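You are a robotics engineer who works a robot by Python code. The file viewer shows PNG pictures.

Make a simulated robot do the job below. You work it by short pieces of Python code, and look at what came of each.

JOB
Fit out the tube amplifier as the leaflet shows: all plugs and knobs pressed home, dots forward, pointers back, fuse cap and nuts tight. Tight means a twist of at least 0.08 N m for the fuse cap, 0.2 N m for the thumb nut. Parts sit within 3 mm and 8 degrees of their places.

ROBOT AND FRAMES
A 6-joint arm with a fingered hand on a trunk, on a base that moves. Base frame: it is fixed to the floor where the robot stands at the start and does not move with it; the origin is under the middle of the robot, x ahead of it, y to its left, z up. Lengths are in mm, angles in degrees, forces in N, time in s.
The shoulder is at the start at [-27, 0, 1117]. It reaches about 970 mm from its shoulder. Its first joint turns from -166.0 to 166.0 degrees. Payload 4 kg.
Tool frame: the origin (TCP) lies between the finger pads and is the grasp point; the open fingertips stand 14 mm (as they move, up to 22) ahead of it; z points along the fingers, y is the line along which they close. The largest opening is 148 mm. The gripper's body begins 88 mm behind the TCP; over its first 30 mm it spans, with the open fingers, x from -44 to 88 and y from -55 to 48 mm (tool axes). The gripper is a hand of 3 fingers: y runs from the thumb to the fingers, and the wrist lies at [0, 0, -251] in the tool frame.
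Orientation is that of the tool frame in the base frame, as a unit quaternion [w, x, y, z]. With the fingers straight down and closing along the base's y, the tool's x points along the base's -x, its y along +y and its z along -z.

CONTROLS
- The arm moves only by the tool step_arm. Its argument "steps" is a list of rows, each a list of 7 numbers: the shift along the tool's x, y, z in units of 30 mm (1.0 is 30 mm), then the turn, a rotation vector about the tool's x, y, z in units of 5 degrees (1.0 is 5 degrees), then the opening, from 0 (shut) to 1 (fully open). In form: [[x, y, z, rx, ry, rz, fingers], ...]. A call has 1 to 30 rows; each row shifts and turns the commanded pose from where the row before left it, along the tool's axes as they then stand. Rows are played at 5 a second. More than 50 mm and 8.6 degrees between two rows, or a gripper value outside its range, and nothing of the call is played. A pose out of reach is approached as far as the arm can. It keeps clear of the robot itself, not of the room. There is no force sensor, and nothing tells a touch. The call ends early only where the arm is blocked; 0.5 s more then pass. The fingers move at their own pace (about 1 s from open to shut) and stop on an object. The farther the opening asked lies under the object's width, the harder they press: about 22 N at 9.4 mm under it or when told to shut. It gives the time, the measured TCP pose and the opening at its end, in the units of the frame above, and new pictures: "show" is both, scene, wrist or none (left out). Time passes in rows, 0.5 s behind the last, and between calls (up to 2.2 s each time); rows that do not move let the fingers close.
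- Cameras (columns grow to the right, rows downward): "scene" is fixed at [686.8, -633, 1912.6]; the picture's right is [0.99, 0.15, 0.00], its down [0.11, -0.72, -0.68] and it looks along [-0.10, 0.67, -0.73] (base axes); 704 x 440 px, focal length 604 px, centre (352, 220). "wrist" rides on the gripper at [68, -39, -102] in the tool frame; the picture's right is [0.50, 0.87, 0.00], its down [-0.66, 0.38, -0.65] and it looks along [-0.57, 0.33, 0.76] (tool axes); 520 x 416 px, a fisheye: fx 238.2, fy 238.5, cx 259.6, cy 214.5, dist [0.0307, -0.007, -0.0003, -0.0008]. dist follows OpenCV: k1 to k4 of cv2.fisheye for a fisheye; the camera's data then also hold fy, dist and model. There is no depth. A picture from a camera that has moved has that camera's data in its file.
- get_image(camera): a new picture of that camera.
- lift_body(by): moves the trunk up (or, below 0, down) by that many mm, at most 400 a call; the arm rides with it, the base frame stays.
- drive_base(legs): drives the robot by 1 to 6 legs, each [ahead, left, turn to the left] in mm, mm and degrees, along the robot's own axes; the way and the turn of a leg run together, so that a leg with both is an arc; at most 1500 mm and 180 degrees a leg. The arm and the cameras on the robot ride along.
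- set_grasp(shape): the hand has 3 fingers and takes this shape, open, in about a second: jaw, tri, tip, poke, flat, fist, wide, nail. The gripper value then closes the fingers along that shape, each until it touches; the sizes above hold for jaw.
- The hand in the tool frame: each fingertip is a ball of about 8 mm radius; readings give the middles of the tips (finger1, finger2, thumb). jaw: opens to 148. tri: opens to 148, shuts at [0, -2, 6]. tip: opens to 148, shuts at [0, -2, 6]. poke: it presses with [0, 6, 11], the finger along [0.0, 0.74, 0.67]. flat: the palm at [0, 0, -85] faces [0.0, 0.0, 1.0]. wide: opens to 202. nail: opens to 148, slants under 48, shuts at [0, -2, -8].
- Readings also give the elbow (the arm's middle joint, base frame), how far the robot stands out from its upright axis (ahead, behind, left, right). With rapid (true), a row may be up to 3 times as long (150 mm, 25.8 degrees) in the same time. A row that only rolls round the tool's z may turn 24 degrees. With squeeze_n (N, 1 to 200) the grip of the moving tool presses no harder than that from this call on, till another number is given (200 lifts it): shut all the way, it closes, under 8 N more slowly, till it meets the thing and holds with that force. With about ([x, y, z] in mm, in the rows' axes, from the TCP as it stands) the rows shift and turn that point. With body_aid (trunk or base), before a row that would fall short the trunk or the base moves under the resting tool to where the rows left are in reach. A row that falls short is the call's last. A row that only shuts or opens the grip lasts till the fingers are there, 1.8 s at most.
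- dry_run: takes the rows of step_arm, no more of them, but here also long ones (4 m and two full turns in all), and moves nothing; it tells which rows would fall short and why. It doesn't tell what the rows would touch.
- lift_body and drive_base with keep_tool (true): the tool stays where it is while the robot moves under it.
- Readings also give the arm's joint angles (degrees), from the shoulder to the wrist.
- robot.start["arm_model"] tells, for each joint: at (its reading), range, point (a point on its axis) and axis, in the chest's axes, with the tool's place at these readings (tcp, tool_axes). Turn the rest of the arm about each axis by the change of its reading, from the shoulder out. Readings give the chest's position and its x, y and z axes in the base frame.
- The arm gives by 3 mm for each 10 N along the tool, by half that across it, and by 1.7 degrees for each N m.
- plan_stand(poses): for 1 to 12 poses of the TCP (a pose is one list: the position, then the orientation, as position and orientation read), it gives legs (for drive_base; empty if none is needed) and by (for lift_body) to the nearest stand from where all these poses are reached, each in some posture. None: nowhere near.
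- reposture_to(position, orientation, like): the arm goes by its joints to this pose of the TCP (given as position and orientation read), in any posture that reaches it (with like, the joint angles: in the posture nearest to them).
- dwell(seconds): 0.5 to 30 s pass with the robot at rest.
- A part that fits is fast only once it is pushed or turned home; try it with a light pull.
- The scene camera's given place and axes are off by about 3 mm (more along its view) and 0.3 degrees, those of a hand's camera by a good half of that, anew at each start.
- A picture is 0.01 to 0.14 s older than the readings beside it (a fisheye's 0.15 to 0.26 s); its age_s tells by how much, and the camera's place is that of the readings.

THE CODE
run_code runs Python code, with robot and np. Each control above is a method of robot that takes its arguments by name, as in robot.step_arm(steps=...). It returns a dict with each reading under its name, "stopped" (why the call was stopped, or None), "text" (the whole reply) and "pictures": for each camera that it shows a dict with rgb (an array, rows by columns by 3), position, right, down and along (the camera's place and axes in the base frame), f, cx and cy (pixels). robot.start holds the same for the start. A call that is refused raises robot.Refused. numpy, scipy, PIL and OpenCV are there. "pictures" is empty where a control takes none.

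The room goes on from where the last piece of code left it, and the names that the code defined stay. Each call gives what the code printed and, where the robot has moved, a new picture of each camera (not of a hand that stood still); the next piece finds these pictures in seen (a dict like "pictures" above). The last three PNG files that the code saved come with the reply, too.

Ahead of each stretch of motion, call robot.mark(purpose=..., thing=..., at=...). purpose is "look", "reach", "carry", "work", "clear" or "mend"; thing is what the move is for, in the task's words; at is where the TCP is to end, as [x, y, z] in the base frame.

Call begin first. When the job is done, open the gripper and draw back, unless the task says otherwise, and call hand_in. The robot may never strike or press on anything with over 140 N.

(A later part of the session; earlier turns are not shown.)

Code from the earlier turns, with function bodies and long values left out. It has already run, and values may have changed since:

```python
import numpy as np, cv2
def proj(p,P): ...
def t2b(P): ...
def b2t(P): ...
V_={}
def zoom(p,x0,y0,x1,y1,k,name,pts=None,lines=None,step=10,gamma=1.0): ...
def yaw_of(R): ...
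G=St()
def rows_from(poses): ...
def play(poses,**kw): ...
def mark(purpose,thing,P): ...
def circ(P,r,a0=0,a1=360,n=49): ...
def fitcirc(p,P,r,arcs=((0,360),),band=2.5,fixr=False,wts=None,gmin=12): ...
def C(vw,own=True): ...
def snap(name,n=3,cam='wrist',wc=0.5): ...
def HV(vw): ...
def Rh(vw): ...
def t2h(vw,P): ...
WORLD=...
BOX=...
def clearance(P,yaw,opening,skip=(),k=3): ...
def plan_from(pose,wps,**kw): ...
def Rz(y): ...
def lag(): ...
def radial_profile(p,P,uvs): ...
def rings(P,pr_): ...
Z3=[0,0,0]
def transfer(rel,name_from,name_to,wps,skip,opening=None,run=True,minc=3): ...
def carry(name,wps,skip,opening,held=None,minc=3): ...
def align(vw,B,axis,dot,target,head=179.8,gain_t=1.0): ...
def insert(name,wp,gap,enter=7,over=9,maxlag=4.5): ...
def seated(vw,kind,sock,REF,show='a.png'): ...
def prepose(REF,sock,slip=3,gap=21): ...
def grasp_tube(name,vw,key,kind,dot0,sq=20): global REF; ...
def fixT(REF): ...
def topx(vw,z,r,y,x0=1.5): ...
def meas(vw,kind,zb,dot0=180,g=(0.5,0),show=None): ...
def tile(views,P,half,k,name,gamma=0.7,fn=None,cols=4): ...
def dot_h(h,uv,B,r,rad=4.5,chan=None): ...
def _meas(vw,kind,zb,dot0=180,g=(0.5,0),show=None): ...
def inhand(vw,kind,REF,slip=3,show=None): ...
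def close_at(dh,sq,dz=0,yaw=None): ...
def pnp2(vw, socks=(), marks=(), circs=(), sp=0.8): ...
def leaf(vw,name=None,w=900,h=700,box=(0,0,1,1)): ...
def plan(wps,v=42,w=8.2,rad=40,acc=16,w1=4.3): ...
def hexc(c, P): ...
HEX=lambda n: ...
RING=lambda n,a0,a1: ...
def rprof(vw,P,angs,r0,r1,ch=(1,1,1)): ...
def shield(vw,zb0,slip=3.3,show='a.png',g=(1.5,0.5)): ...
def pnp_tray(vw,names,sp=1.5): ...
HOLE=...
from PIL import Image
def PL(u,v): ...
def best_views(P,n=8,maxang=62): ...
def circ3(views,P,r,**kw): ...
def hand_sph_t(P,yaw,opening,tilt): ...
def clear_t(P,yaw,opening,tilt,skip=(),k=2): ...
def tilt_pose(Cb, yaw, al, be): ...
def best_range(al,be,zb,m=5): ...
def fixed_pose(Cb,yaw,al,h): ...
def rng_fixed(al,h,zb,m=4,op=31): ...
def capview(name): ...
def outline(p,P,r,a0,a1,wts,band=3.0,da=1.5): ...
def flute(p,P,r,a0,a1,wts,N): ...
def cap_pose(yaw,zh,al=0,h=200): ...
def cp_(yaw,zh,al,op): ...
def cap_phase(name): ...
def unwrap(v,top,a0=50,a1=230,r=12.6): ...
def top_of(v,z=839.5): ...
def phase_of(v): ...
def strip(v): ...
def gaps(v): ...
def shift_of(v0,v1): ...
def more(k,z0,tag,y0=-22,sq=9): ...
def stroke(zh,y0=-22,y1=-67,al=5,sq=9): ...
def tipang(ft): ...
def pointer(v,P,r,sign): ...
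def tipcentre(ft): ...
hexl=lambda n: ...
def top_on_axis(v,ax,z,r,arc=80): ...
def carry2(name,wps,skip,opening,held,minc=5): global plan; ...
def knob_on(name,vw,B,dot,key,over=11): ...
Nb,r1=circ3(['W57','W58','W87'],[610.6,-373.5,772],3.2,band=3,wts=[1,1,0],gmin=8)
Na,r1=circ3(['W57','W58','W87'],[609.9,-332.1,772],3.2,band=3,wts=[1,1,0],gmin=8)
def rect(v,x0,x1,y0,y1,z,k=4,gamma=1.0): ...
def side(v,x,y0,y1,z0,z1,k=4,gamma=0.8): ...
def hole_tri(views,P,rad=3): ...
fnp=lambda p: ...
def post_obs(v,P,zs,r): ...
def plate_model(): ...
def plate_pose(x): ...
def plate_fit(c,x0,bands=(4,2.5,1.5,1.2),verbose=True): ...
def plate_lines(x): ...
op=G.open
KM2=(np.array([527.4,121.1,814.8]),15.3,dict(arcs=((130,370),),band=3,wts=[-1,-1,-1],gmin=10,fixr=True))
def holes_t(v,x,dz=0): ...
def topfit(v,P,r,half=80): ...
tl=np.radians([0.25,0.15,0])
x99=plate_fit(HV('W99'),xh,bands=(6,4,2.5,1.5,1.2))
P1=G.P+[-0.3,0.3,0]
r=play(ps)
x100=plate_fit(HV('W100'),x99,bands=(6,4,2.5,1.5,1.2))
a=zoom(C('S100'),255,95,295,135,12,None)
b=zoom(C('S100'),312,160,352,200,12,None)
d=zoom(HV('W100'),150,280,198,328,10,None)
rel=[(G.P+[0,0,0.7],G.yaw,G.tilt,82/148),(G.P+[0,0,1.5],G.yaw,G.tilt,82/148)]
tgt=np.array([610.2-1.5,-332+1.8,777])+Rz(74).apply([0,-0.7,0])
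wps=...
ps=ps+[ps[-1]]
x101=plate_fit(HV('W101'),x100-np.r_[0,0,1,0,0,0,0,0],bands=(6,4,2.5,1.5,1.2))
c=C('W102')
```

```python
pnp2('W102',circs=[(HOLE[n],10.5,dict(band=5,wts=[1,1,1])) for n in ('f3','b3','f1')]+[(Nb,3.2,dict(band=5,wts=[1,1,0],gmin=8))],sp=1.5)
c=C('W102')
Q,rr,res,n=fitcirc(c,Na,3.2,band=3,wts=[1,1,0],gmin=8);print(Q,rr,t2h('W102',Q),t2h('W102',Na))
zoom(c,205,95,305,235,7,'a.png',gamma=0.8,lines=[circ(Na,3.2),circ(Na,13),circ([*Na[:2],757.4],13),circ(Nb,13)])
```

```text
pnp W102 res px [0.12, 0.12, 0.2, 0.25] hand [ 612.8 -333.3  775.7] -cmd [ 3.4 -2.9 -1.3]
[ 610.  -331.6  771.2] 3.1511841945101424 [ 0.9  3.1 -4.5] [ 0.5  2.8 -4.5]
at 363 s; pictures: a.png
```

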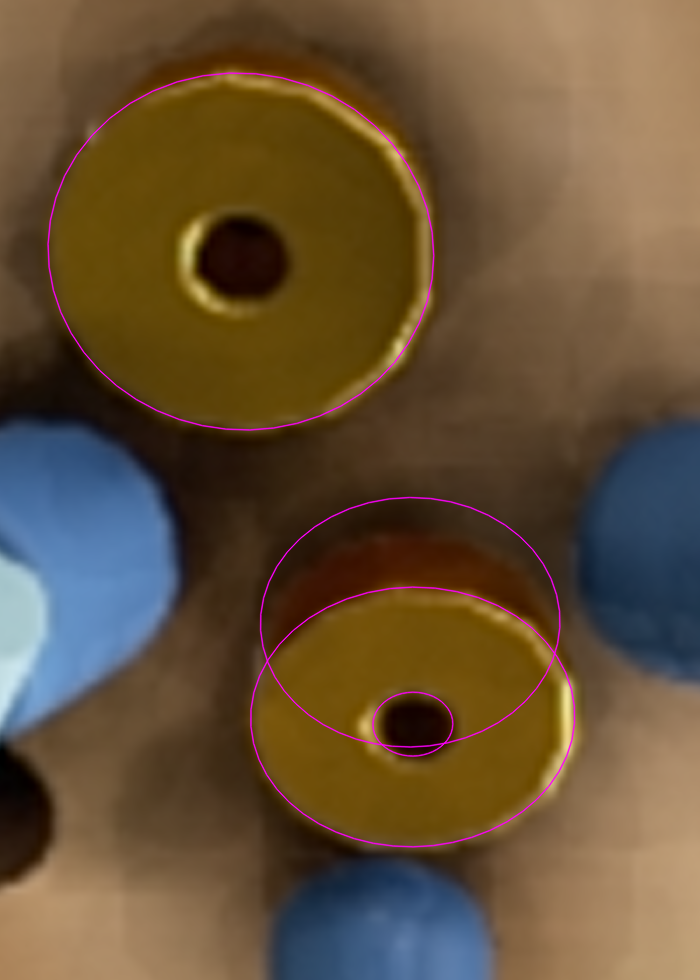

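```python
mark('reach','thumb nut',G.P+[-2,1.2,-1.2])
close_at((0.6,2.2),12,dz=-1.2)
assert 20<G.r['width']<29
G.P=G.P+[2.0,0,0]     # re-sync of the record with the readings
WORLD.pop('nutA',None)
T=np.array([620.9+0.8,268.9+1.5,969.5])+Rz(148).apply([0,-0.8,0])
wps=[dict(z=820,rad=30),dict(P=[600,-160,985],yaw=92,rad=70),dict(P=[615,200,992],yaw=144,rad=40),dict(P=[*T[:2],988],yaw=148,v=22,rad=14),dict(P=T,v=8)]
ps=plan(wps)
for p in ps: print(np.round(p[0]),round(p[1]),clearance(p[0],p[1],24,('tray',),1))
print(robot.dry_run(steps=rows_from(ps[:30]))['text'][:200])
```

```text
t 364.1 cmd [ 607.4 -329.2  775.8] 74.0 | meas [ 610.8 -331.1  775.7] 74.12 tilt [-0.11, -0.0] | err [ 3.4 -1.8 -0.1] w 21.6 J [24.3, 42.2, 0.0, 107.9, 8.5, 22.8, -166.2] 
tips [[16.4, 8.6, 6.2], [-15.8, 8.5, 4.9], [0.2, -18.9, 5.8]]
[ 609. -329.  790.] 74 [(14.3, 'nutB')]
[ 609. -325.  818.] 74 [(38.9, 'nutB')]
[ 608. -300.  849.] 77 [(78.1, 'nutB')]
[ 606. -271.  877.] 80 [(118.3, 'nutB')]
[ 605. -242.  905.] 83 [(141.8, 'guard')]
[ 603. -212.  934.] 86 [(118.4, 'guard')]
[ 602. -182.  959.] 90 [(100.9, 'guard')]
[ 601. -151.  975.] 94 [(81.4, 'guard')]
[ 602. -120.  983.] 98 [(63.8, 'guard')]
[603. -89. 986.] 102 [(44.5, 'guard')]
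[604. -57. 987.] 107 [(31.3, 'postR')]
[606. -24. 988.] 112 [(25.7, 'postR')]
[607.  10. 988.] 117 [(36.7, 'postR')]
[609.  46. 989.] 122 [(39.0, 'guard')]
[610.  85. 990.] 127 [(39.8, 'guard')]
[612. 125. 991.] 133 [(40.5, 'guard')]
[614. 166. 991.] 139 [(41.3, 'guard')]
[616. 201. 991.] 143 [(41.3, 'guard')]
[618. 227. 990.] 145 [(40.4, 'guard')]
[620. 249. 989.] 147 [(30.8, 'postL')]
[622. 268. 986.] 148 [(27.2, 'postL')]
[622. 271. 977.] 148 [(19.4, 'postL')]
[622. 271. 970.] 148 [(13.5, 'postL')]
every row is in reach
fingertips at the last pose, as now bent (base frame): [[302.0, 597.0, 963.0], [273.0, 608.0, 964.0], [297.0, 629.0, 963.0]]
at 364 s; pictures: scene, wrist
```

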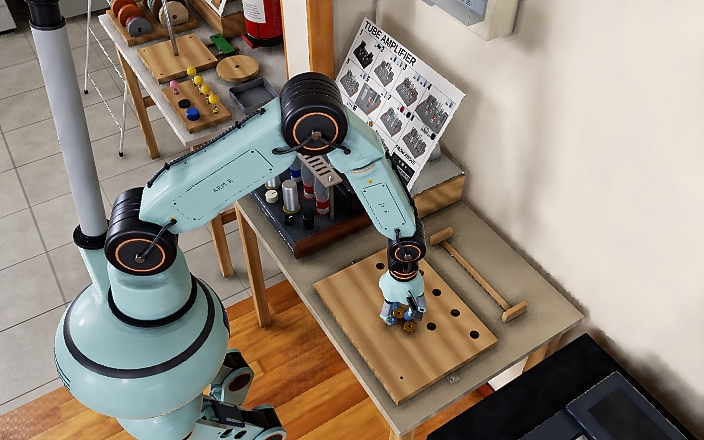

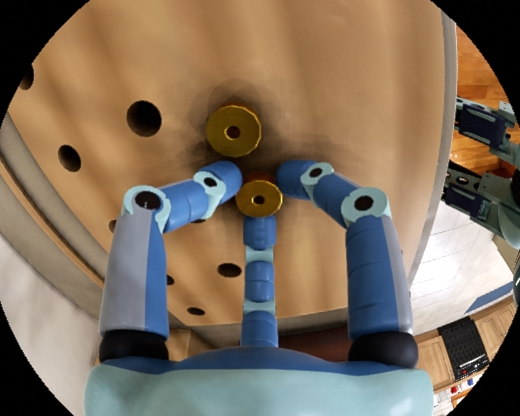

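```python
mark('carry','thumb nut',T);r=play(ps+[ps[-1]]*2);print(r['fingertips'],tipcentre(r['fingertips']))
w=snap('W103');c=C('W103')
XP=np.array([621.1,120.5,936.7,0,0,-0.2,0,0])
zoom(c,0,0,520,416,2.4,'a.png',gamma=0.8,lines=plate_lines(XP))
```

```text
t 369.2 cmd [622.1 271.1 969.5] 148.0 | meas [621.8 270.1 969.3] 148.17 tilt [0.18, 0.14] | err [-0.3 -1.  -0.2] w 21.6 J [-43.4, 36.7, 0.0, 78.5, -6.1, 59.0, -162.1] 
[[16.4, 8.6, 6.2], [-15.8, 8.5, 4.9], [0.2, -18.9, 5.8]] (array([-0.5, -0.2]), 18.446698979340443)
W103 meas-cmd [-1.8 -1.   0. ]
at 369 s; pictures: scene, wrist, a.png
```

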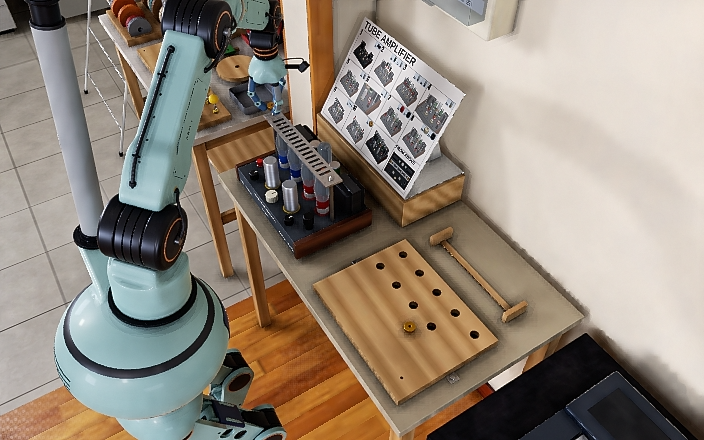

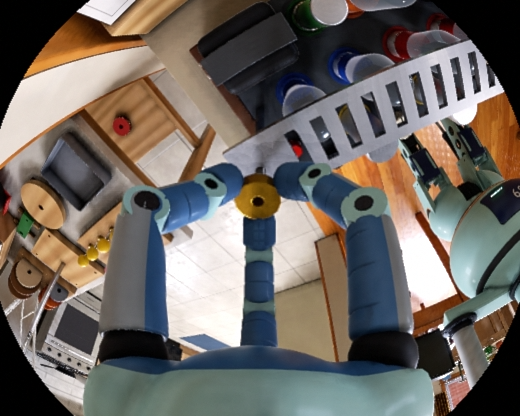

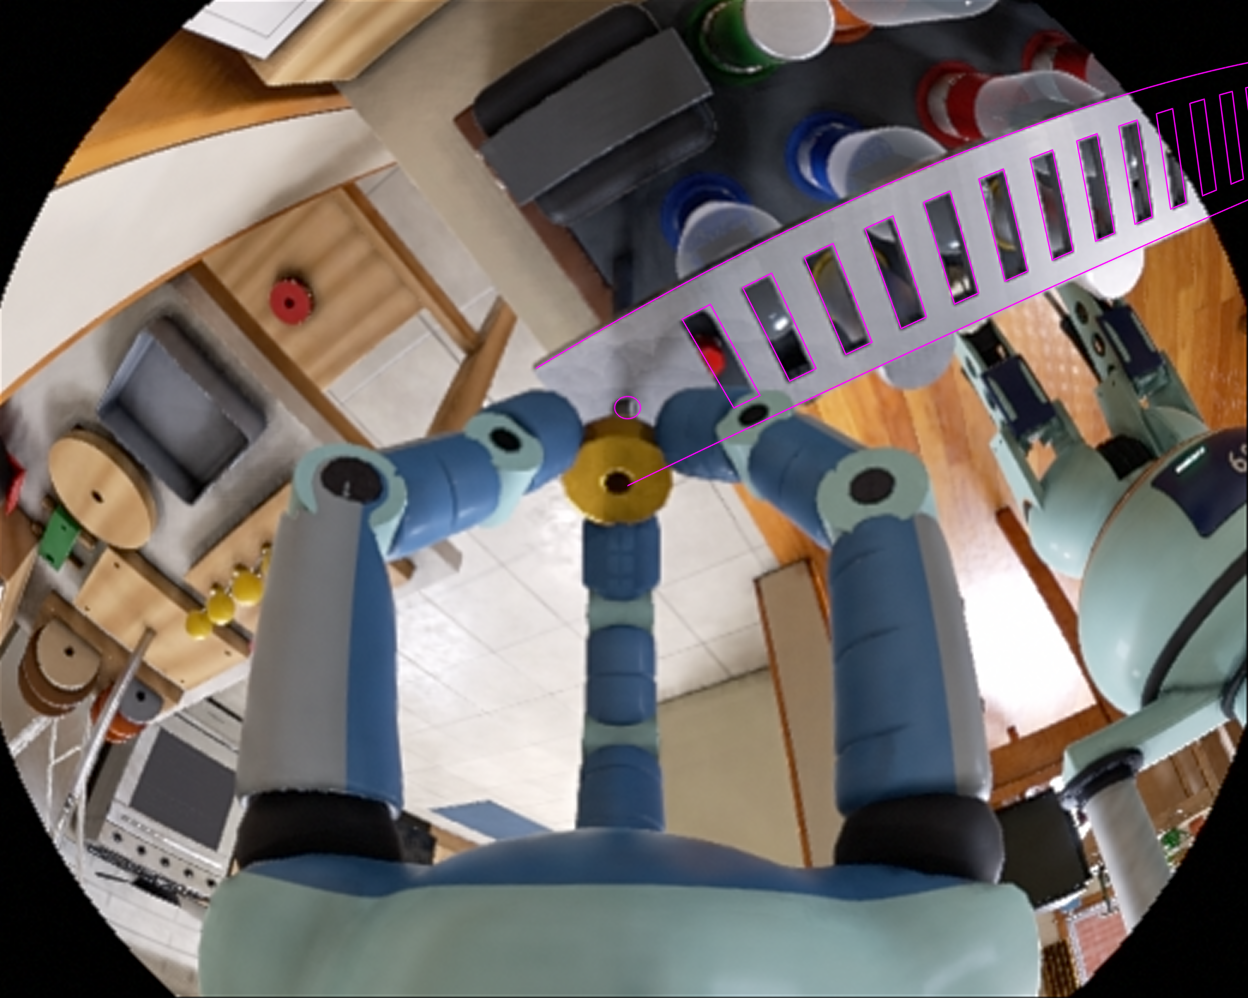

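```python
def plate_in_hand(v):
    M_,o=Rh(v);y=yaw_of(V_[v]['R'])
    x0=np.r_[t2h(v,XP[:3]),0,0,XP[5]-y];return plate_fit(HV(v),x0,bands=(4,2.5,1.5,1.2))
def nut_in_hand(v,z0=-1.5,xy=(0,0.5)):
    hv=HV(v);out=[]
    for z in (z0-2,z0,z0+2):
        Q,rr,res,n=fitcirc(hv,[xy[0]-0.8*(z-z0),xy[1],z],13.0,arcs=((-100,100),),band=3,gmin=10)
        H,rh,res2,n2=fitcirc(hv,Q,3.2,band=2.5,wts=[1,1,0],gmin=8)
        print('z',z,'rim',Q,round(rr,2),'hole',H,round(rh,2))
    return Q
x=plate_in_hand('W103');R,t=plate_pose(x);H=R.apply([0,148,0])+t;print('hole in hand',H,'normal',R.apply([0,0,1]))
print('ref on tray, true z -4.5');nut_in_hand('W102',-4.5,(0.7,2.9))
print('now');nut_in_hand('W103')
hv=HV('W103')
a=zoom(hv,228,155,293,228,10,None,gamma=0.7,lines=[circ(H,3.5),circ(H,2.8),circ([-0.2,0.2,-1.5],13),circ([-0.2,0.2,-9.5],13)]);b=zoom(hv,228,155,293,228,10,None,gamma=0.7)
Image.fromarray(np.hstack([a,b])).save('a.png')
```

```text
plate [-79.07, 126.68, -30.71, 0.21, 0.35, -148.32, -0.11, -0.13] n 93 med res 0.07
hole in hand [ -1.4   0.7 -31.6] normal [ 0. -0.  1.]
ref on tray, true z -4.5
z -6.5 rim [ 3.   2.5 -6.5] 12.6 hole [ 2.4  3.2 -6.5] 3.21
z -4.5 rim [ 1.5  2.4 -4.5] 12.37 hole [ 0.9  3.1 -4.5] 3.15
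z -2.5 rim [-0.3  2.9 -2.5] 12.71 hole [-0.6  3.1 -2.5] 3.09
now
z -3.5 rim [ 2.1 -0.8 -3.5] 12.8 hole [ 1.8 -0.8 -3.5] 3.26
z -1.5 rim [ 0.6 -0.8 -1.5] 12.57 hole [ 0.2 -0.8 -1.5] 3.19
z 0.5 rim [-1.1 -0.8  0.5] 12.34 hole [-1.3 -0.8  0.5] 3.13
at 369 s; pictures: a.png
```

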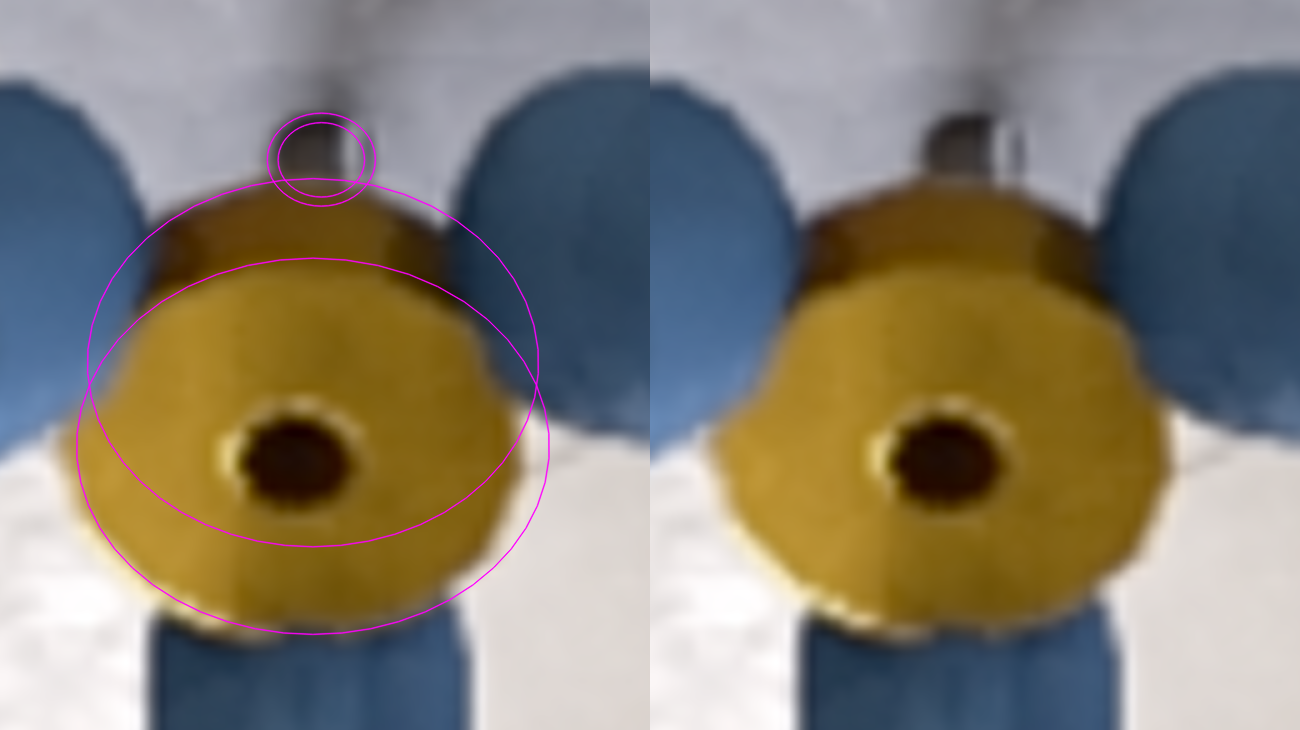

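```python
def nut_state(v,n=3):
    import io,contextlib
    w=snap(v,n=n,wc=0)
    with contextlib.redirect_stdout(io.StringIO()): x=plate_in_hand(v)
    R,t=plate_pose(x);H=R.apply([0,SIDE*148,0])+t;hv=HV(v)
    Q,rh,res,k=fitcirc(hv,NUT[0],3.2,band=4,wts=[1,1,0],gmin=8);NUT[0]=Q
    o=b2t(hv['position']);d=Q-o;tt=((H[:2]-o[:2])@d[:2])/(d[:2]@d[:2]);top=o+tt*d
    print(v,'stud in hand',H,'nut hole (ray)',Q,'-> if on the stud: top',top,'height over plate %.1f'%(top[2]-H[2]),'yaw err %.2f'%(XP[5]-x[5]-G.yaw+360*round((G.yaw-XP[5]+x[5])/360)))
    return H,top
SIDE=1;NUT=[np.array([-0.1,-0.8,-1.1])]
d=Rz(G.yaw).apply([-1.3,1.5,0]);P1=G.P+d
mark('carry','thumb nut',P1-[0,0,8])
r=play([(P1-[0,0,z],G.yaw,Z3,0) for z in (1.5,3.5,5.5,7.5,8,8)]);print(r['fingertips'])
H,top=nut_state('W104')
Image.fromarray(np.hstack([zoom(HV(v),228,155,293,228,10,None,gamma=0.7) for v in ('W103','W104')])).save('a.png')
```

```text
t 370.5 cmd [622.4 269.1 961.5] 148.0 | meas [621.8 269.  961.9] 148.17 tilt [0.18, 0.14] | err [-0.6 -0.1  0.4] w 21.6 J [-43.2, 37.1, 0.0, 79.2, -6.2, 57.9, -162.2] 
[[16.4, 8.6, 6.2], [-15.8, 8.5, 4.9], [0.2, -18.9, 5.8]]
W104 meas-cmd [-1.7 -0.4  0.4]
W104 stud in hand [ -0.2  -1.  -24.3] nut hole (ray) [-0.1 -0.8 -1.1] -> if on the stud: top [-0.2 -0.8 -0.9] height over plate 23.5 yaw err 0.13
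at 371 s; pictures: scene, wrist, a.png
```

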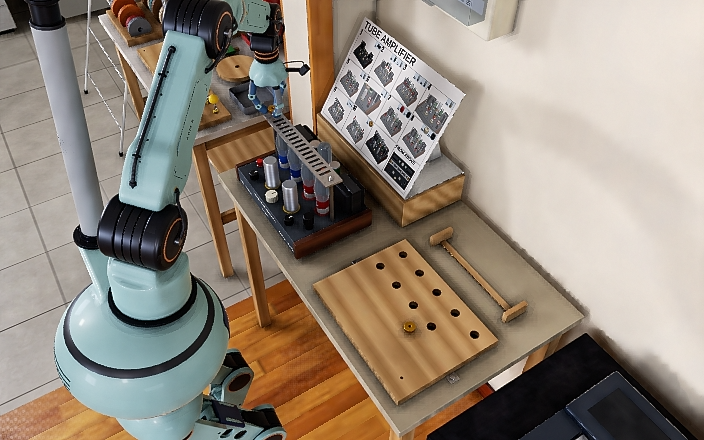

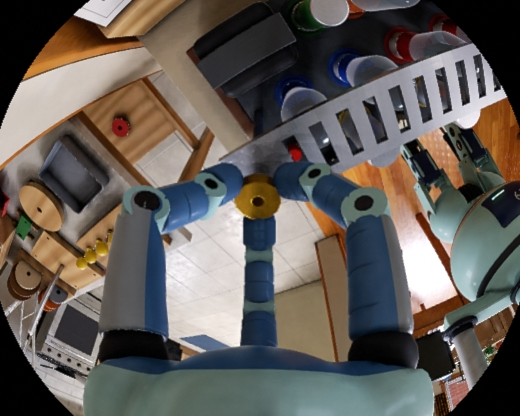

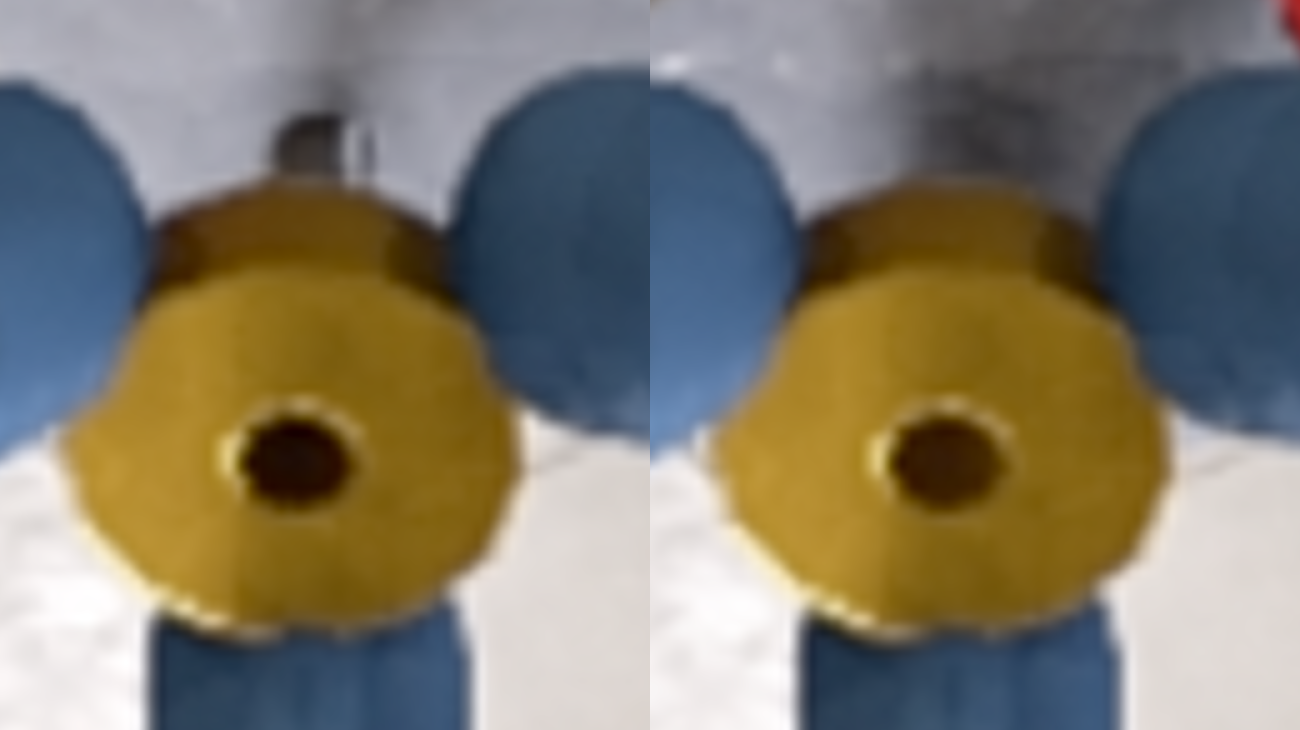

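```python
P1=G.P.copy()
mark('carry','thumb nut',P1-[0,0,4])
r=play([(P1-[0,0,z],G.yaw,Z3,0) for z in (2,4,4)]);print(r['fingertips'])
H,top=nut_state('W105')
```

```text
t 371.3 cmd [622.4 269.1 957.5] 148.0 | meas [621.1 270.3 956.7] 148.17 tilt [0.18, 0.14] | err [-1.3  1.2 -0.8] w 21.6 J [-43.2, 37.5, 0.0, 79.4, -6.2, 57.4, -162.1] 
[[15.0, 8.2, 6.2], [-16.0, 9.4, 6.2], [0.1, -17.8, 6.2]]
W105 meas-cmd [-2.1  0.2 -0.1]
W105 stud in hand [ -0.4  -0.7 -20.2] nut hole (ray) [-0.1 -0.8 -1.1] -> if on the stud: top [-0.4 -0.8 -0.7] height over plate 19.5 yaw err 0.19
at 371 s; pictures: scene, wrist
```

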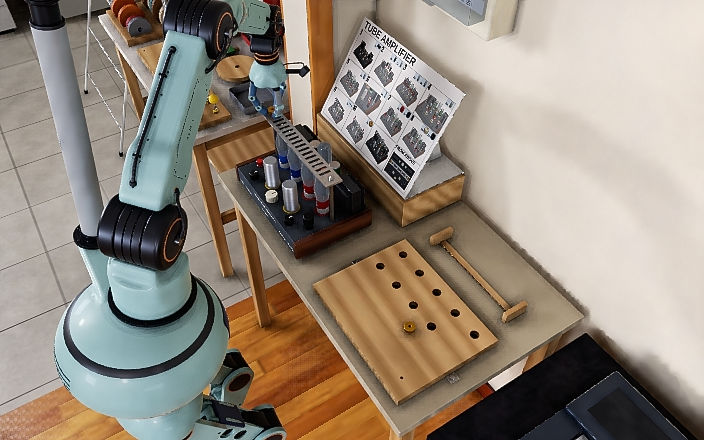

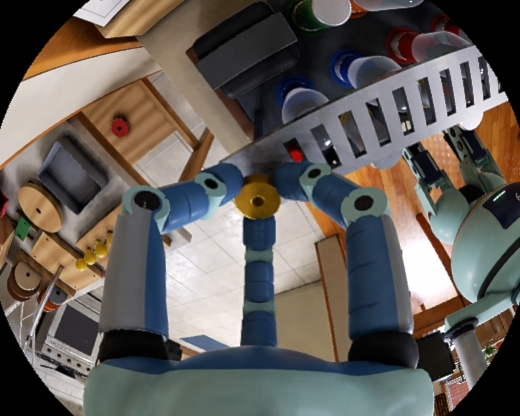

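```python
P1=G.P.copy()
mark('carry','thumb nut',P1-[0,0,3.8])
r=play([(P1-[0,0,z],G.yaw,Z3,0) for z in (2,3.8,3.8)]);print(r['fingertips'])
H,top=nut_state('W106')
```

```text
t 372.0 cmd [622.4 269.1 953.7] 148.0 | meas [621.4 268.7 956.2] 148.06 tilt [0.32, -0.04] | err [-1.  -0.4  2.5] w 21.9 J [-43.2, 37.5, 0.0, 79.4, -6.2, 57.2, -162.1] 
[[15.0, 8.2, 6.2], [-16.0, 9.4, 6.2], [0.2, -18.2, 4.9]]
W106 meas-cmd [-1.2 -0.2  2.7]
W106 stud in hand [ -0.4  -0.4 -18.7] nut hole (ray) [ 0.5 -0.7 -1.1] -> if on the stud: top [-0.4 -0.7  0.1] height over plate 18.8 yaw err 0.14
at 372 s; pictures: scene, wrist
```

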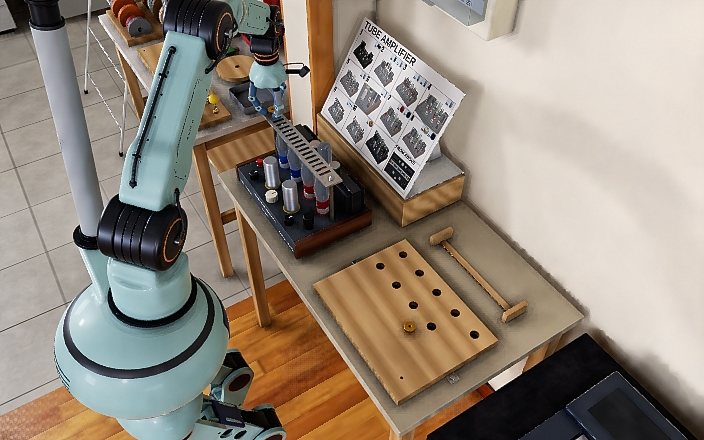

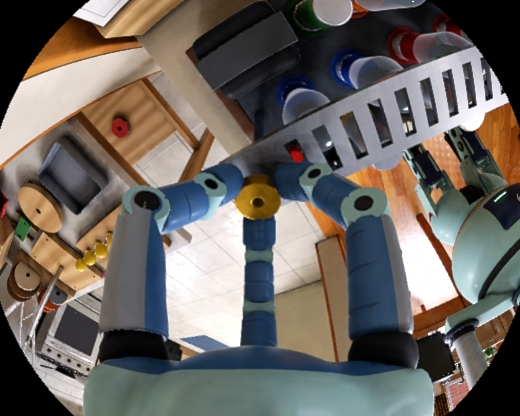

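```python
def roll(y1,op,dz=0.0,vmax=22.5,hold=0,P=None,y0=None):
    y0=G.yaw if y0 is None else y0;P=G.P if P is None else P
    D=y1-y0;n=max(1,int(np.ceil(abs(D)/vmax+0.9)));w=np.ones(n)
    if n>2: w[0]=w[-1]=0.55
    s=np.cumsum(w)/w.sum()
    return [(P+[0,0,dz*k],y0+D*k,Z3,op/148) for k in s]+[(P+[0,0,dz],y1,Z3,op/148)]*hold
Pc=G.P+Rz(G.yaw).apply([-0.3,-0.4,0])+[0,0,0.4]
ps=[(Pc,G.yaw-6,Z3,0)]+roll(-176,0,-0.3,P=Pc,y0=G.yaw-6,hold=1)
print(len(ps),np.round(np.diff([p[1] for p in ps]),1))
mark('work','thumb nut',ps[-1][0])
r=play(ps,squeeze_n=10);print(r['fingertips'])
r=play([(G.P+[0,0,0.6],G.yaw,Z3,36/148)])
H,top=nut_state('W107')
zoom(HV('W107'),180,100,400,260,4.5,'a.png',gamma=0.7)
```

```text
18 [-11.6 -21.1 -21.1 -21.1 -21.1 -21.1 -21.1 -21.1 -21.1 -21.1 -21.1 -21.1 -21.1 -21.1 -21.1 -11.6   0. ]
t 375.8 cmd [622.9 269.3 953.8] -176.0 | meas [620.4 269.5 956.1] -176.04 tilt [0.1, -0.06] | err [-2.5  0.2  2.3] w 22.8 J [-43.3, 37.6, 0.0, 79.4, -6.6, 57.3, 162.3] 
[[16.6, 9.4, 5.6], [-15.5, 9.7, 6.3], [-0.3, -18.9, 4.7]]
t 376.7 cmd [622.9 269.3 954.4] -176.0 | meas [621.1 268.3 954. ] -175.70 tilt [-0.06, -0.1] | err [-1.8 -1.  -0.4] w 37.6 J [-43.3, 37.7, 0.0, 79.4, -6.7, 57.2, 162.1] 
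W107 meas-cmd [-2.1 -1.6  0.3]
W107 stud in hand [ -0.8  -0.9 -15.6] nut hole (ray) [ 1.4 -1.  -1.1] -> if on the stud: top [-0.8 -1.   1.7] height over plate 17.3 yaw err 0.28
at 377 s; pictures: scene, wrist, a.png
```

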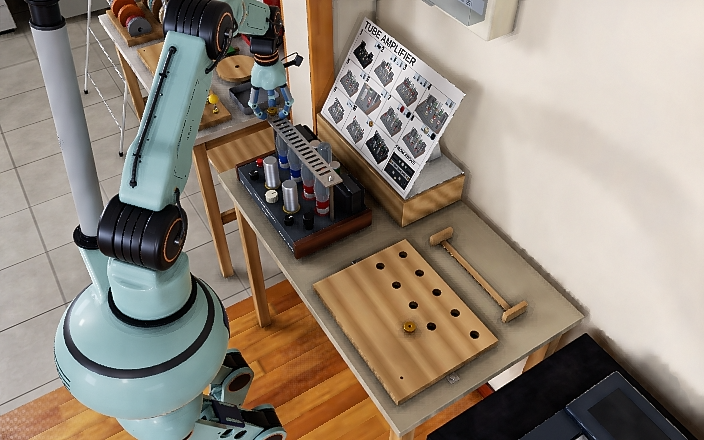

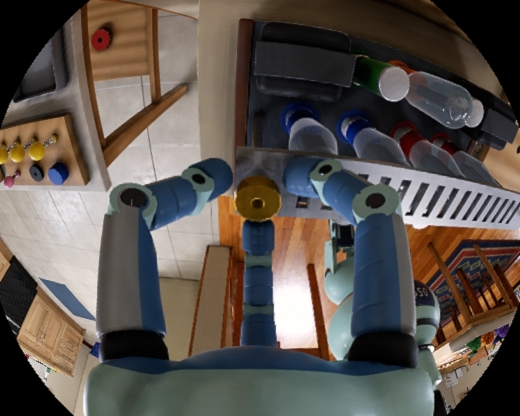

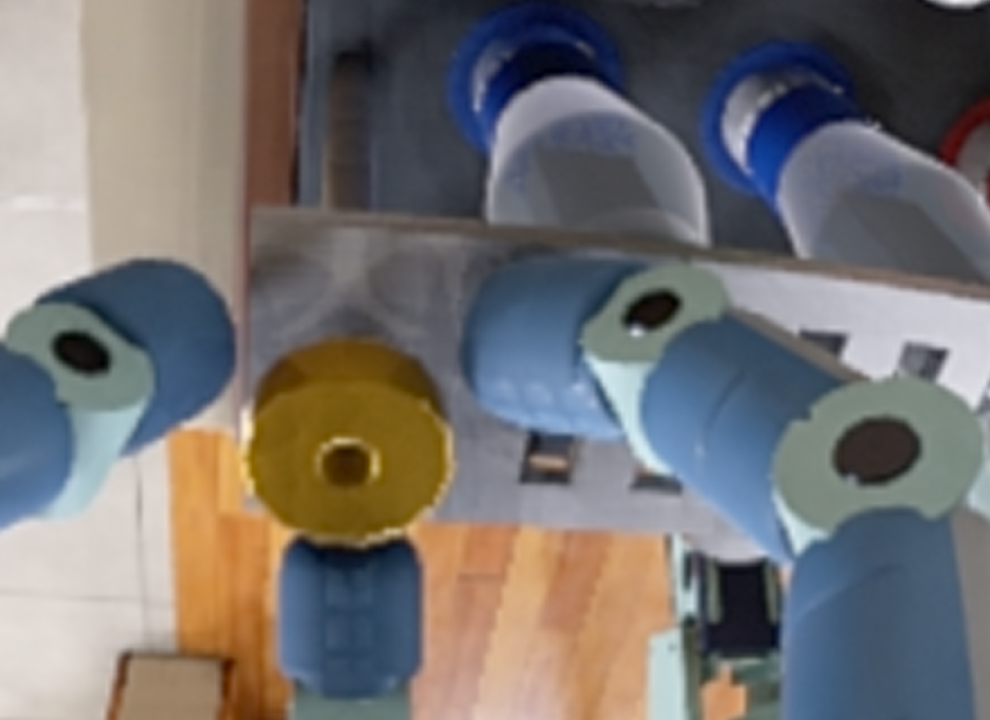

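```python
def nut_stroke(zg,y0,y1,dz,sq,name,shift=(0,0),hold=1,release=True):
    Pg=np.r_[G.P[:2]+shift,zg]
    s=np.sign(y0-G.yaw)
    ps=[(Pg,G.yaw+6*s,Z3,36/148)]+roll(y0,36,0,P=Pg,y0=G.yaw+6*s,vmax=23.5)+[(Pg-[0,0,0.3],y0,Z3,36/148),(Pg-[0,0,0.3],y0,Z3,0.0)]
    r=play(ps,squeeze_n=sq)
    ps=roll(y1,0,dz,P=G.P-[0,0,0.5],hold=hold)
    if release: ps+=[(ps[-1][0]+[0,0,0.8],y1,Z3,36/148),(ps[-1][0]+[0,0,1.2],y1,Z3,36/148)]
    r=play(ps);print(r['fingertips'])
    return nut_state(name)
mark('work','thumb nut',[*G.P[:2],954])
H,top=nut_stroke(956.2,148,-176,-1.3,10,'W108',shift=(0.4,0.5))
if top[2]-H[2]>15.3: H,top=nut_stroke(954.9,148,-176,-1.1,10,'W109')
zoom(HV(list(V_)[-1]),180,100,400,260,4.5,'a.png',gamma=0.7)
```

```text
t 381.3 cmd [623.3 269.8 955.9] 148.0 | meas [620.6 269.4 956.7] 148.17 tilt [-0.14, 0.18] | err [-2.7 -0.4  0.8] w 20.2 J [-43.2, 37.7, 0.0, 78.9, -6.3, 57.9, -162.1] 
t 385.8 cmd [623.3 269.8 955.3] -176.0 | meas [621.3 270.  953.6] -175.81 tilt [0.32, 0.07] | err [-2.   0.2 -1.7] w 35.6 J [-43.2, 37.6, 0.0, 79.4, -6.3, 57.1, 161.9] 
[[21.9, 12.8, 6.1], [-23.2, 13.1, 6.0], [0.0, -25.8, 5.9]]
W108 meas-cmd [-3.1 -0.6 -1.1]
W108 stud in hand [ -0.8  -0.4 -16.2] nut hole (ray) [ 0.3 -0.4 -1.1] -> if on the stud: top [-0.8 -0.4  0.2] height over plate 16.4 yaw err 0.23
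t 390.6 cmd [623.3 269.8 954.6] 148.0 | meas [621.8 269.9 953.2] 148.28 tilt [-0.0, -0.0] | err [-1.5  0.1 -1.4] w 21.7 J [-43.2, 37.8, 0.0, 79.2, -6.5, 57.4, -162.1] 
t 395.1 cmd [623.3 269.8 954.2] -176.0 | meas [621.4 269.6 953.1] -175.58 tilt [0.22, 0.13] | err [-1.9 -0.2 -1.1] w 36.1 J [-43.1, 37.8, 0.0, 79.4, -6.3, 57.0, 161.6] 
[[23.3, 13.4, 6.0], [-23.3, 13.1, 5.8], [0.0, -25.9, 6.1]]
W109 meas-cmd [-2.4 -1.1 -0.4]
W109 stud in hand [ -0.4  -0.1 -15.1] nut hole (ray) [ 0.9 -0.4 -1.1] -> if on the stud: top [-0.4 -0.4  0.6] height over plate 15.7 yaw err 0.47
at 395 s; pictures: scene, wrist, a.png
```

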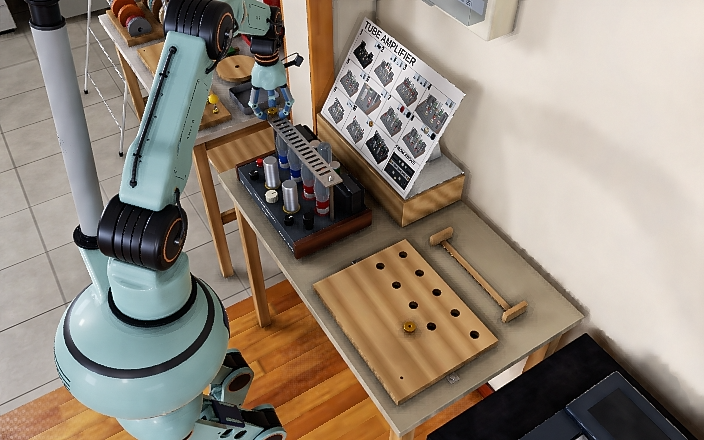

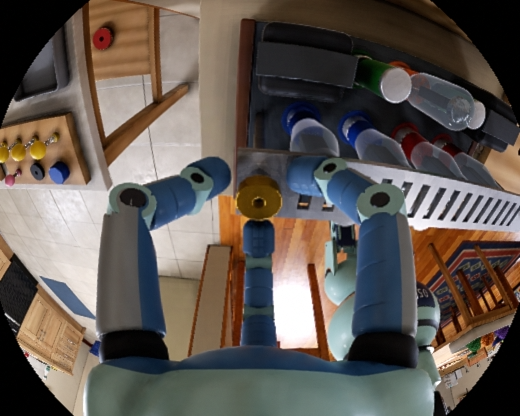

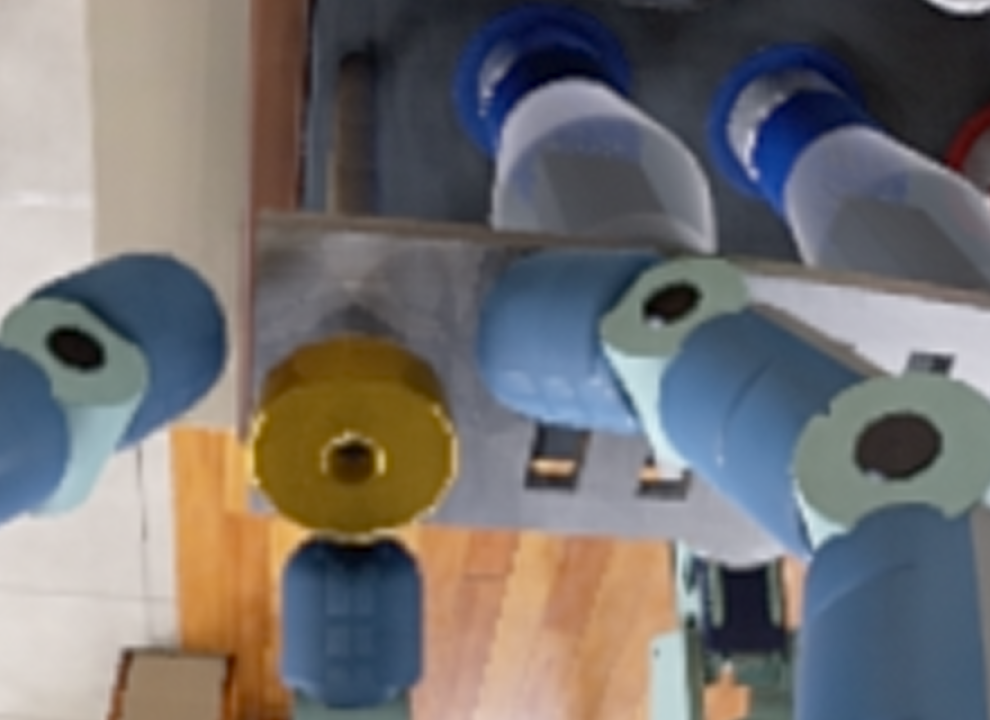

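```python
def bend(r):
    a=np.array(tipang(r['fingertips']));return np.round((a-[30,150,-90]+180)%360-180,1)
def nut_stroke(zg,y0,y1,dz,sq,name,shift=(0,0)):
    ps=[]
    if G.open<0.1: ps=[(G.P+[0,0,0.6],G.yaw,Z3,36/148)]*2
    Pg=np.r_[G.P[:2]+shift,zg];s=np.sign(y0-G.yaw)
    ps+=[(Pg,G.yaw+6*s,Z3,36/148)]+roll(y0,36,0,P=Pg,y0=G.yaw+6*s,vmax=23.5)+[(Pg-[0,0,0.2],y0,Z3,36/148),(Pg-[0,0,0.2],y0,Z3,0.0)]
    import io,contextlib
    with contextlib.redirect_stdout(io.StringIO()): r=play(ps,squeeze_n=sq)
    r=play(roll(y1,0,dz,P=G.P-[0,0,0.2],hold=2));print('tips',r['fingertips'],'bend',bend(r),'yaw lag %.2f'%(G.ym-G.yaw))
    return nut_state(name)+(bend(r),)
mark('work','thumb nut',[*G.P[:2],955])
H,top,b=nut_stroke(956.2,148,-176,-0.9,12,'W110')
if b[:2].mean()>-8: H,top,b=nut_stroke(955.7,148,-176,-0.6,14,'W111')
zoom(HV(list(V_)[-1]),180,100,400,260,4.5,'a.png',gamma=0.7)
```

```text
t 403.6 cmd [623.3 269.8 954.9] -176.0 | meas [621.3 269.4 954.8] -175.93 tilt [-0.16, -0.03] | err [-2.  -0.4 -0.1] w 21.5 J [-43.4, 37.8, 0.0, 79.1, -6.8, 57.5, 162.5] 
tips [[16.4, 8.9, 4.9], [-16.4, 8.6, 5.9], [0.0, -18.0, 5.8]] bend [-1.5  2.3  0. ] yaw lag 0.07
W110 meas-cmd [-2.6 -1.1  0.1]
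W110 stud in hand [ -0.8  -0.3 -15.9] nut hole (ray) [-1.  -0.2 -1.1] -> if on the stud: top [-0.8 -0.2 -1.4] height over plate 14.5 yaw err -0.02
t 413.4 cmd [623.3 269.8 954.7] -176.0 | meas [622.6 266.1 953.9] -175.93 tilt [0.19, -0.13] | err [-0.7 -3.7 -0.8] w 19.7 J [-43.0, 37.5, 0.0, 79.7, -6.5, 56.9, 162.1] 
tips [[6.0, 14.4, 3.3], [-9.0, 14.4, 5.4], [0.7, -19.9, 6.1]] bend [ 37.4 -28.    2. ] yaw lag 0.07
W111 meas-cmd [-1.9 -3.7  0.1]
W111 stud in hand [  1.   -2.7 -16.6] nut hole (ray) [ 1.9 -3.9 -1.1] -> if on the stud: top [ 1.  -3.9  0.1] height over plate 16.6 yaw err 0.33
at 413 s; pictures: scene, wrist, a.png
```

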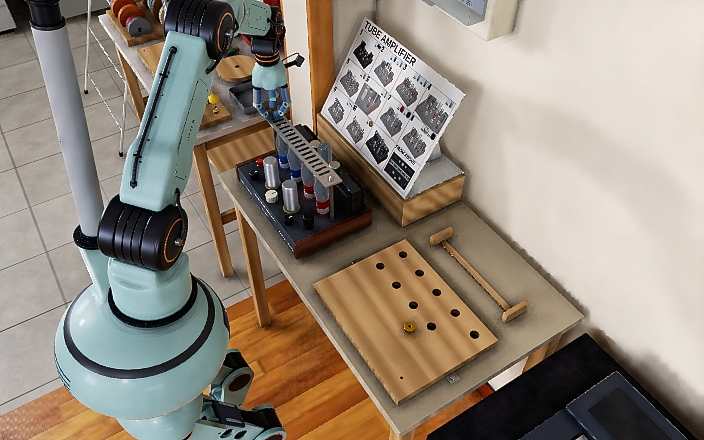

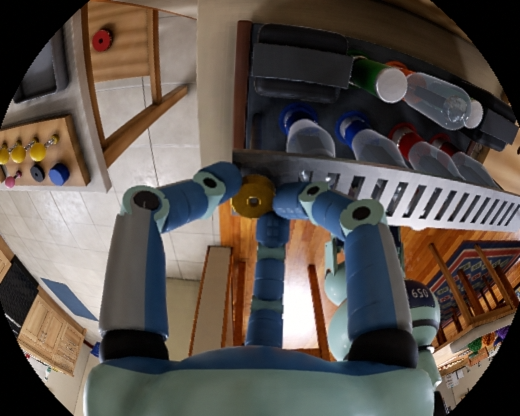

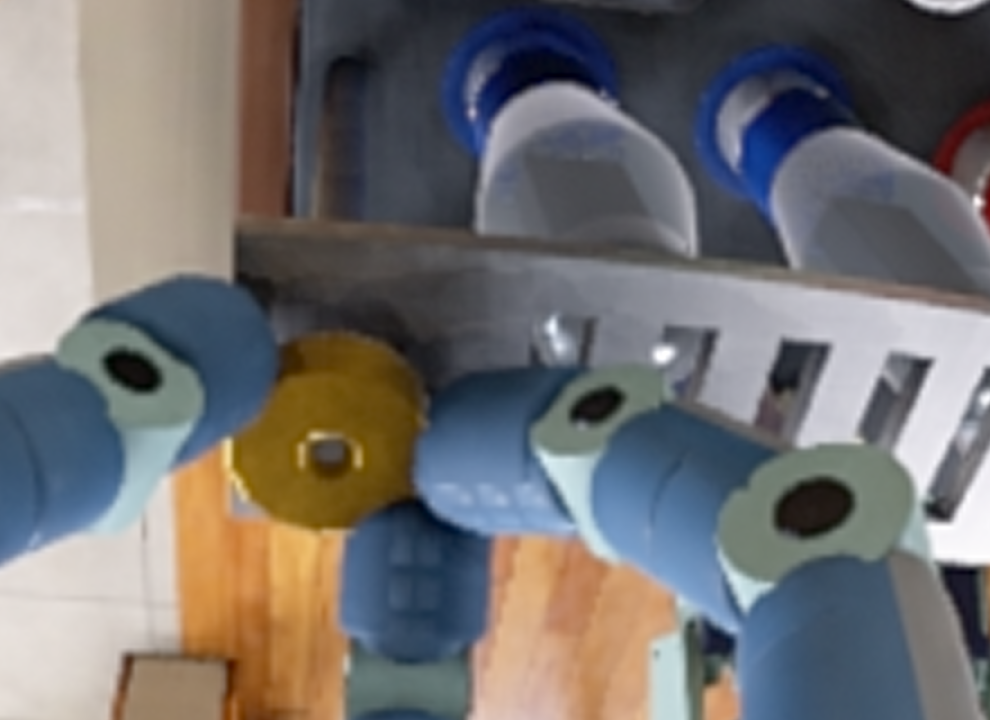

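```python
mark('work','thumb nut',G.P+[0,0,1])
r=play([(G.P+[0,0,0.5],G.yaw,Z3,36/148)]*2+[(G.P+[0,0,1.0],G.yaw+6,Z3,36/148)]+roll(-120,36,0,P=G.P+[0,0,1.0],y0=G.yaw+6,hold=2));print(r['fingertips'])
NUT[0]=np.array([0,0,-1.1]);H,top=nut_state('W112')
zoom(HV('W112'),180,100,400,260,4.5,'a.png',gamma=0.7)
```

```text
t 416.0 cmd [623.3 269.8 955.7] -120.0 | meas [622.4 269.6 956.4] -120.06 tilt [0.13, 0.1] | err [-0.9 -0.2  0.7] w 35.3 J [-43.2, 37.7, 0.0, 79.2, -6.5, 57.4, 106.2] 
[[22.5, 13.6, 5.7], [-23.0, 14.6, 6.1], [0.1, -26.1, 6.2]]
W112 meas-cmd [-2.3 -1.4  0.8]
W112 stud in hand [ -0.2  -0.3 -17.4] nut hole (ray) [-2.2 -0.6 -1.1] -> if on the stud: top [-0.2 -0.6 -3.8] height over plate 13.6 yaw err 0.24
at 416 s; pictures: scene, wrist, a.png
```

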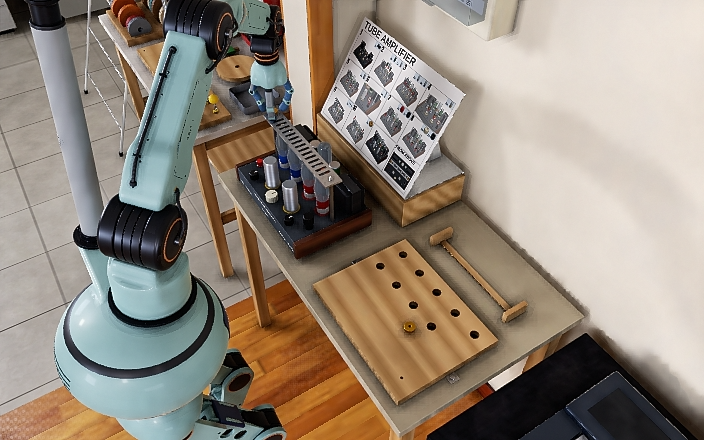

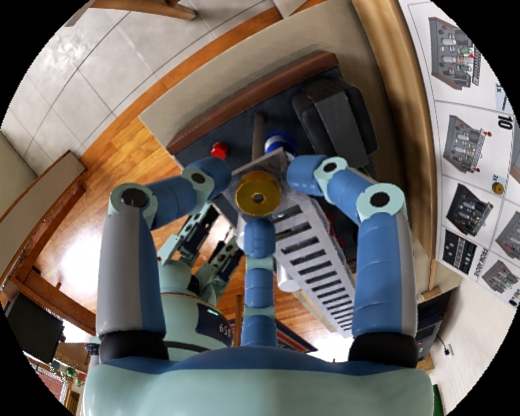

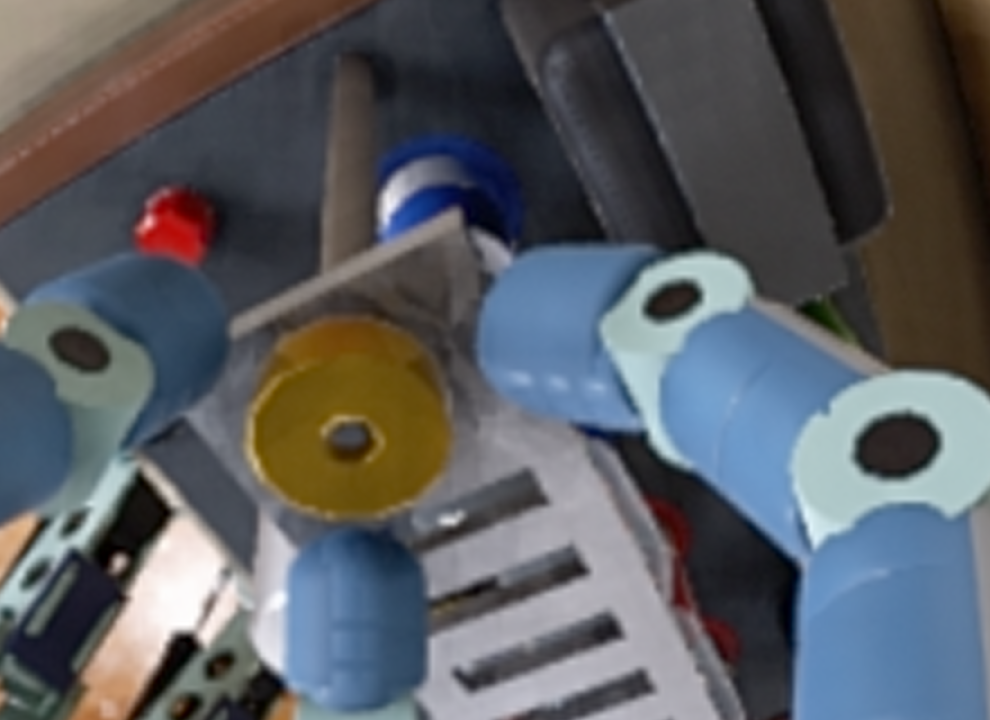

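```python
def nut_phase(v,top):
    hv=HV(v);y=yaw_of(V_[v]['R'])
    out=[]
    for N in (12,14,16):
        amp,ph,res=flute(hv,top,12.7,-75,75,None,N);out.append((N,amp,round((ph+y)%(360/N),1),res))
    return out
print('before',nut_phase('W112',top))
Pg=np.r_[G.P[:2],954.9]
mark('work','thumb nut',Pg)
r=play([(Pg,G.yaw,Z3,36/148),(Pg,G.yaw,Z3,0.0)]+[(Pg,G.yaw-a,Z3,0.0) for a in (10,22,33,40,40,40)],squeeze_n=16)
print('tips',r['fingertips'],'bend',bend(r),'yaw lag %.2f'%(G.ym-G.yaw))
H,top=nut_state('W113');print('after',nut_phase('W113',top))
Image.fromarray(np.hstack([zoom(HV(v),200,140,330,250,6,None,gamma=0.7) for v in ('W112','W113')])).save('a.png')
```

```text
before [(12, 0.231, np.float64(17.1), 0.429), (14, 0.193, np.float64(23.9), 0.417), (16, 0.1, np.float64(19.6), 0.449)]
t 418.9 cmd [623.3 269.8 954.9] -160.0 | meas [622.9 269.2 954.1] -159.52 tilt [0.16, -0.2] | err [-0.4 -0.6 -0.8] w 19.7 J [-43.2, 37.7, 0.0, 79.5, -6.7, 56.8, 145.9] 
tips [[17.4, 3.3, 4.6], [-12.0, 14.2, 5.2], [0.6, -17.9, 6.4]] bend [-19.3 -19.8   1.9] yaw lag 0.48
W113 meas-cmd [-1.4 -1.  -0.2]
W113 stud in hand [  1.1  -0.1 -16.1] nut hole (ray) [ 0.3 -0.6 -1.1] -> if on the stud: top [ 1.1 -0.6 -2.2] height over plate 13.9 yaw err 0.61
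after [(12, 0.102, np.float64(4.6), 0.209), (14, 0.035, np.float64(22.1), 0.218), (16, 0.058, np.float64(10.2), 0.214)]
at 419 s; pictures: scene, wrist, a.png
```

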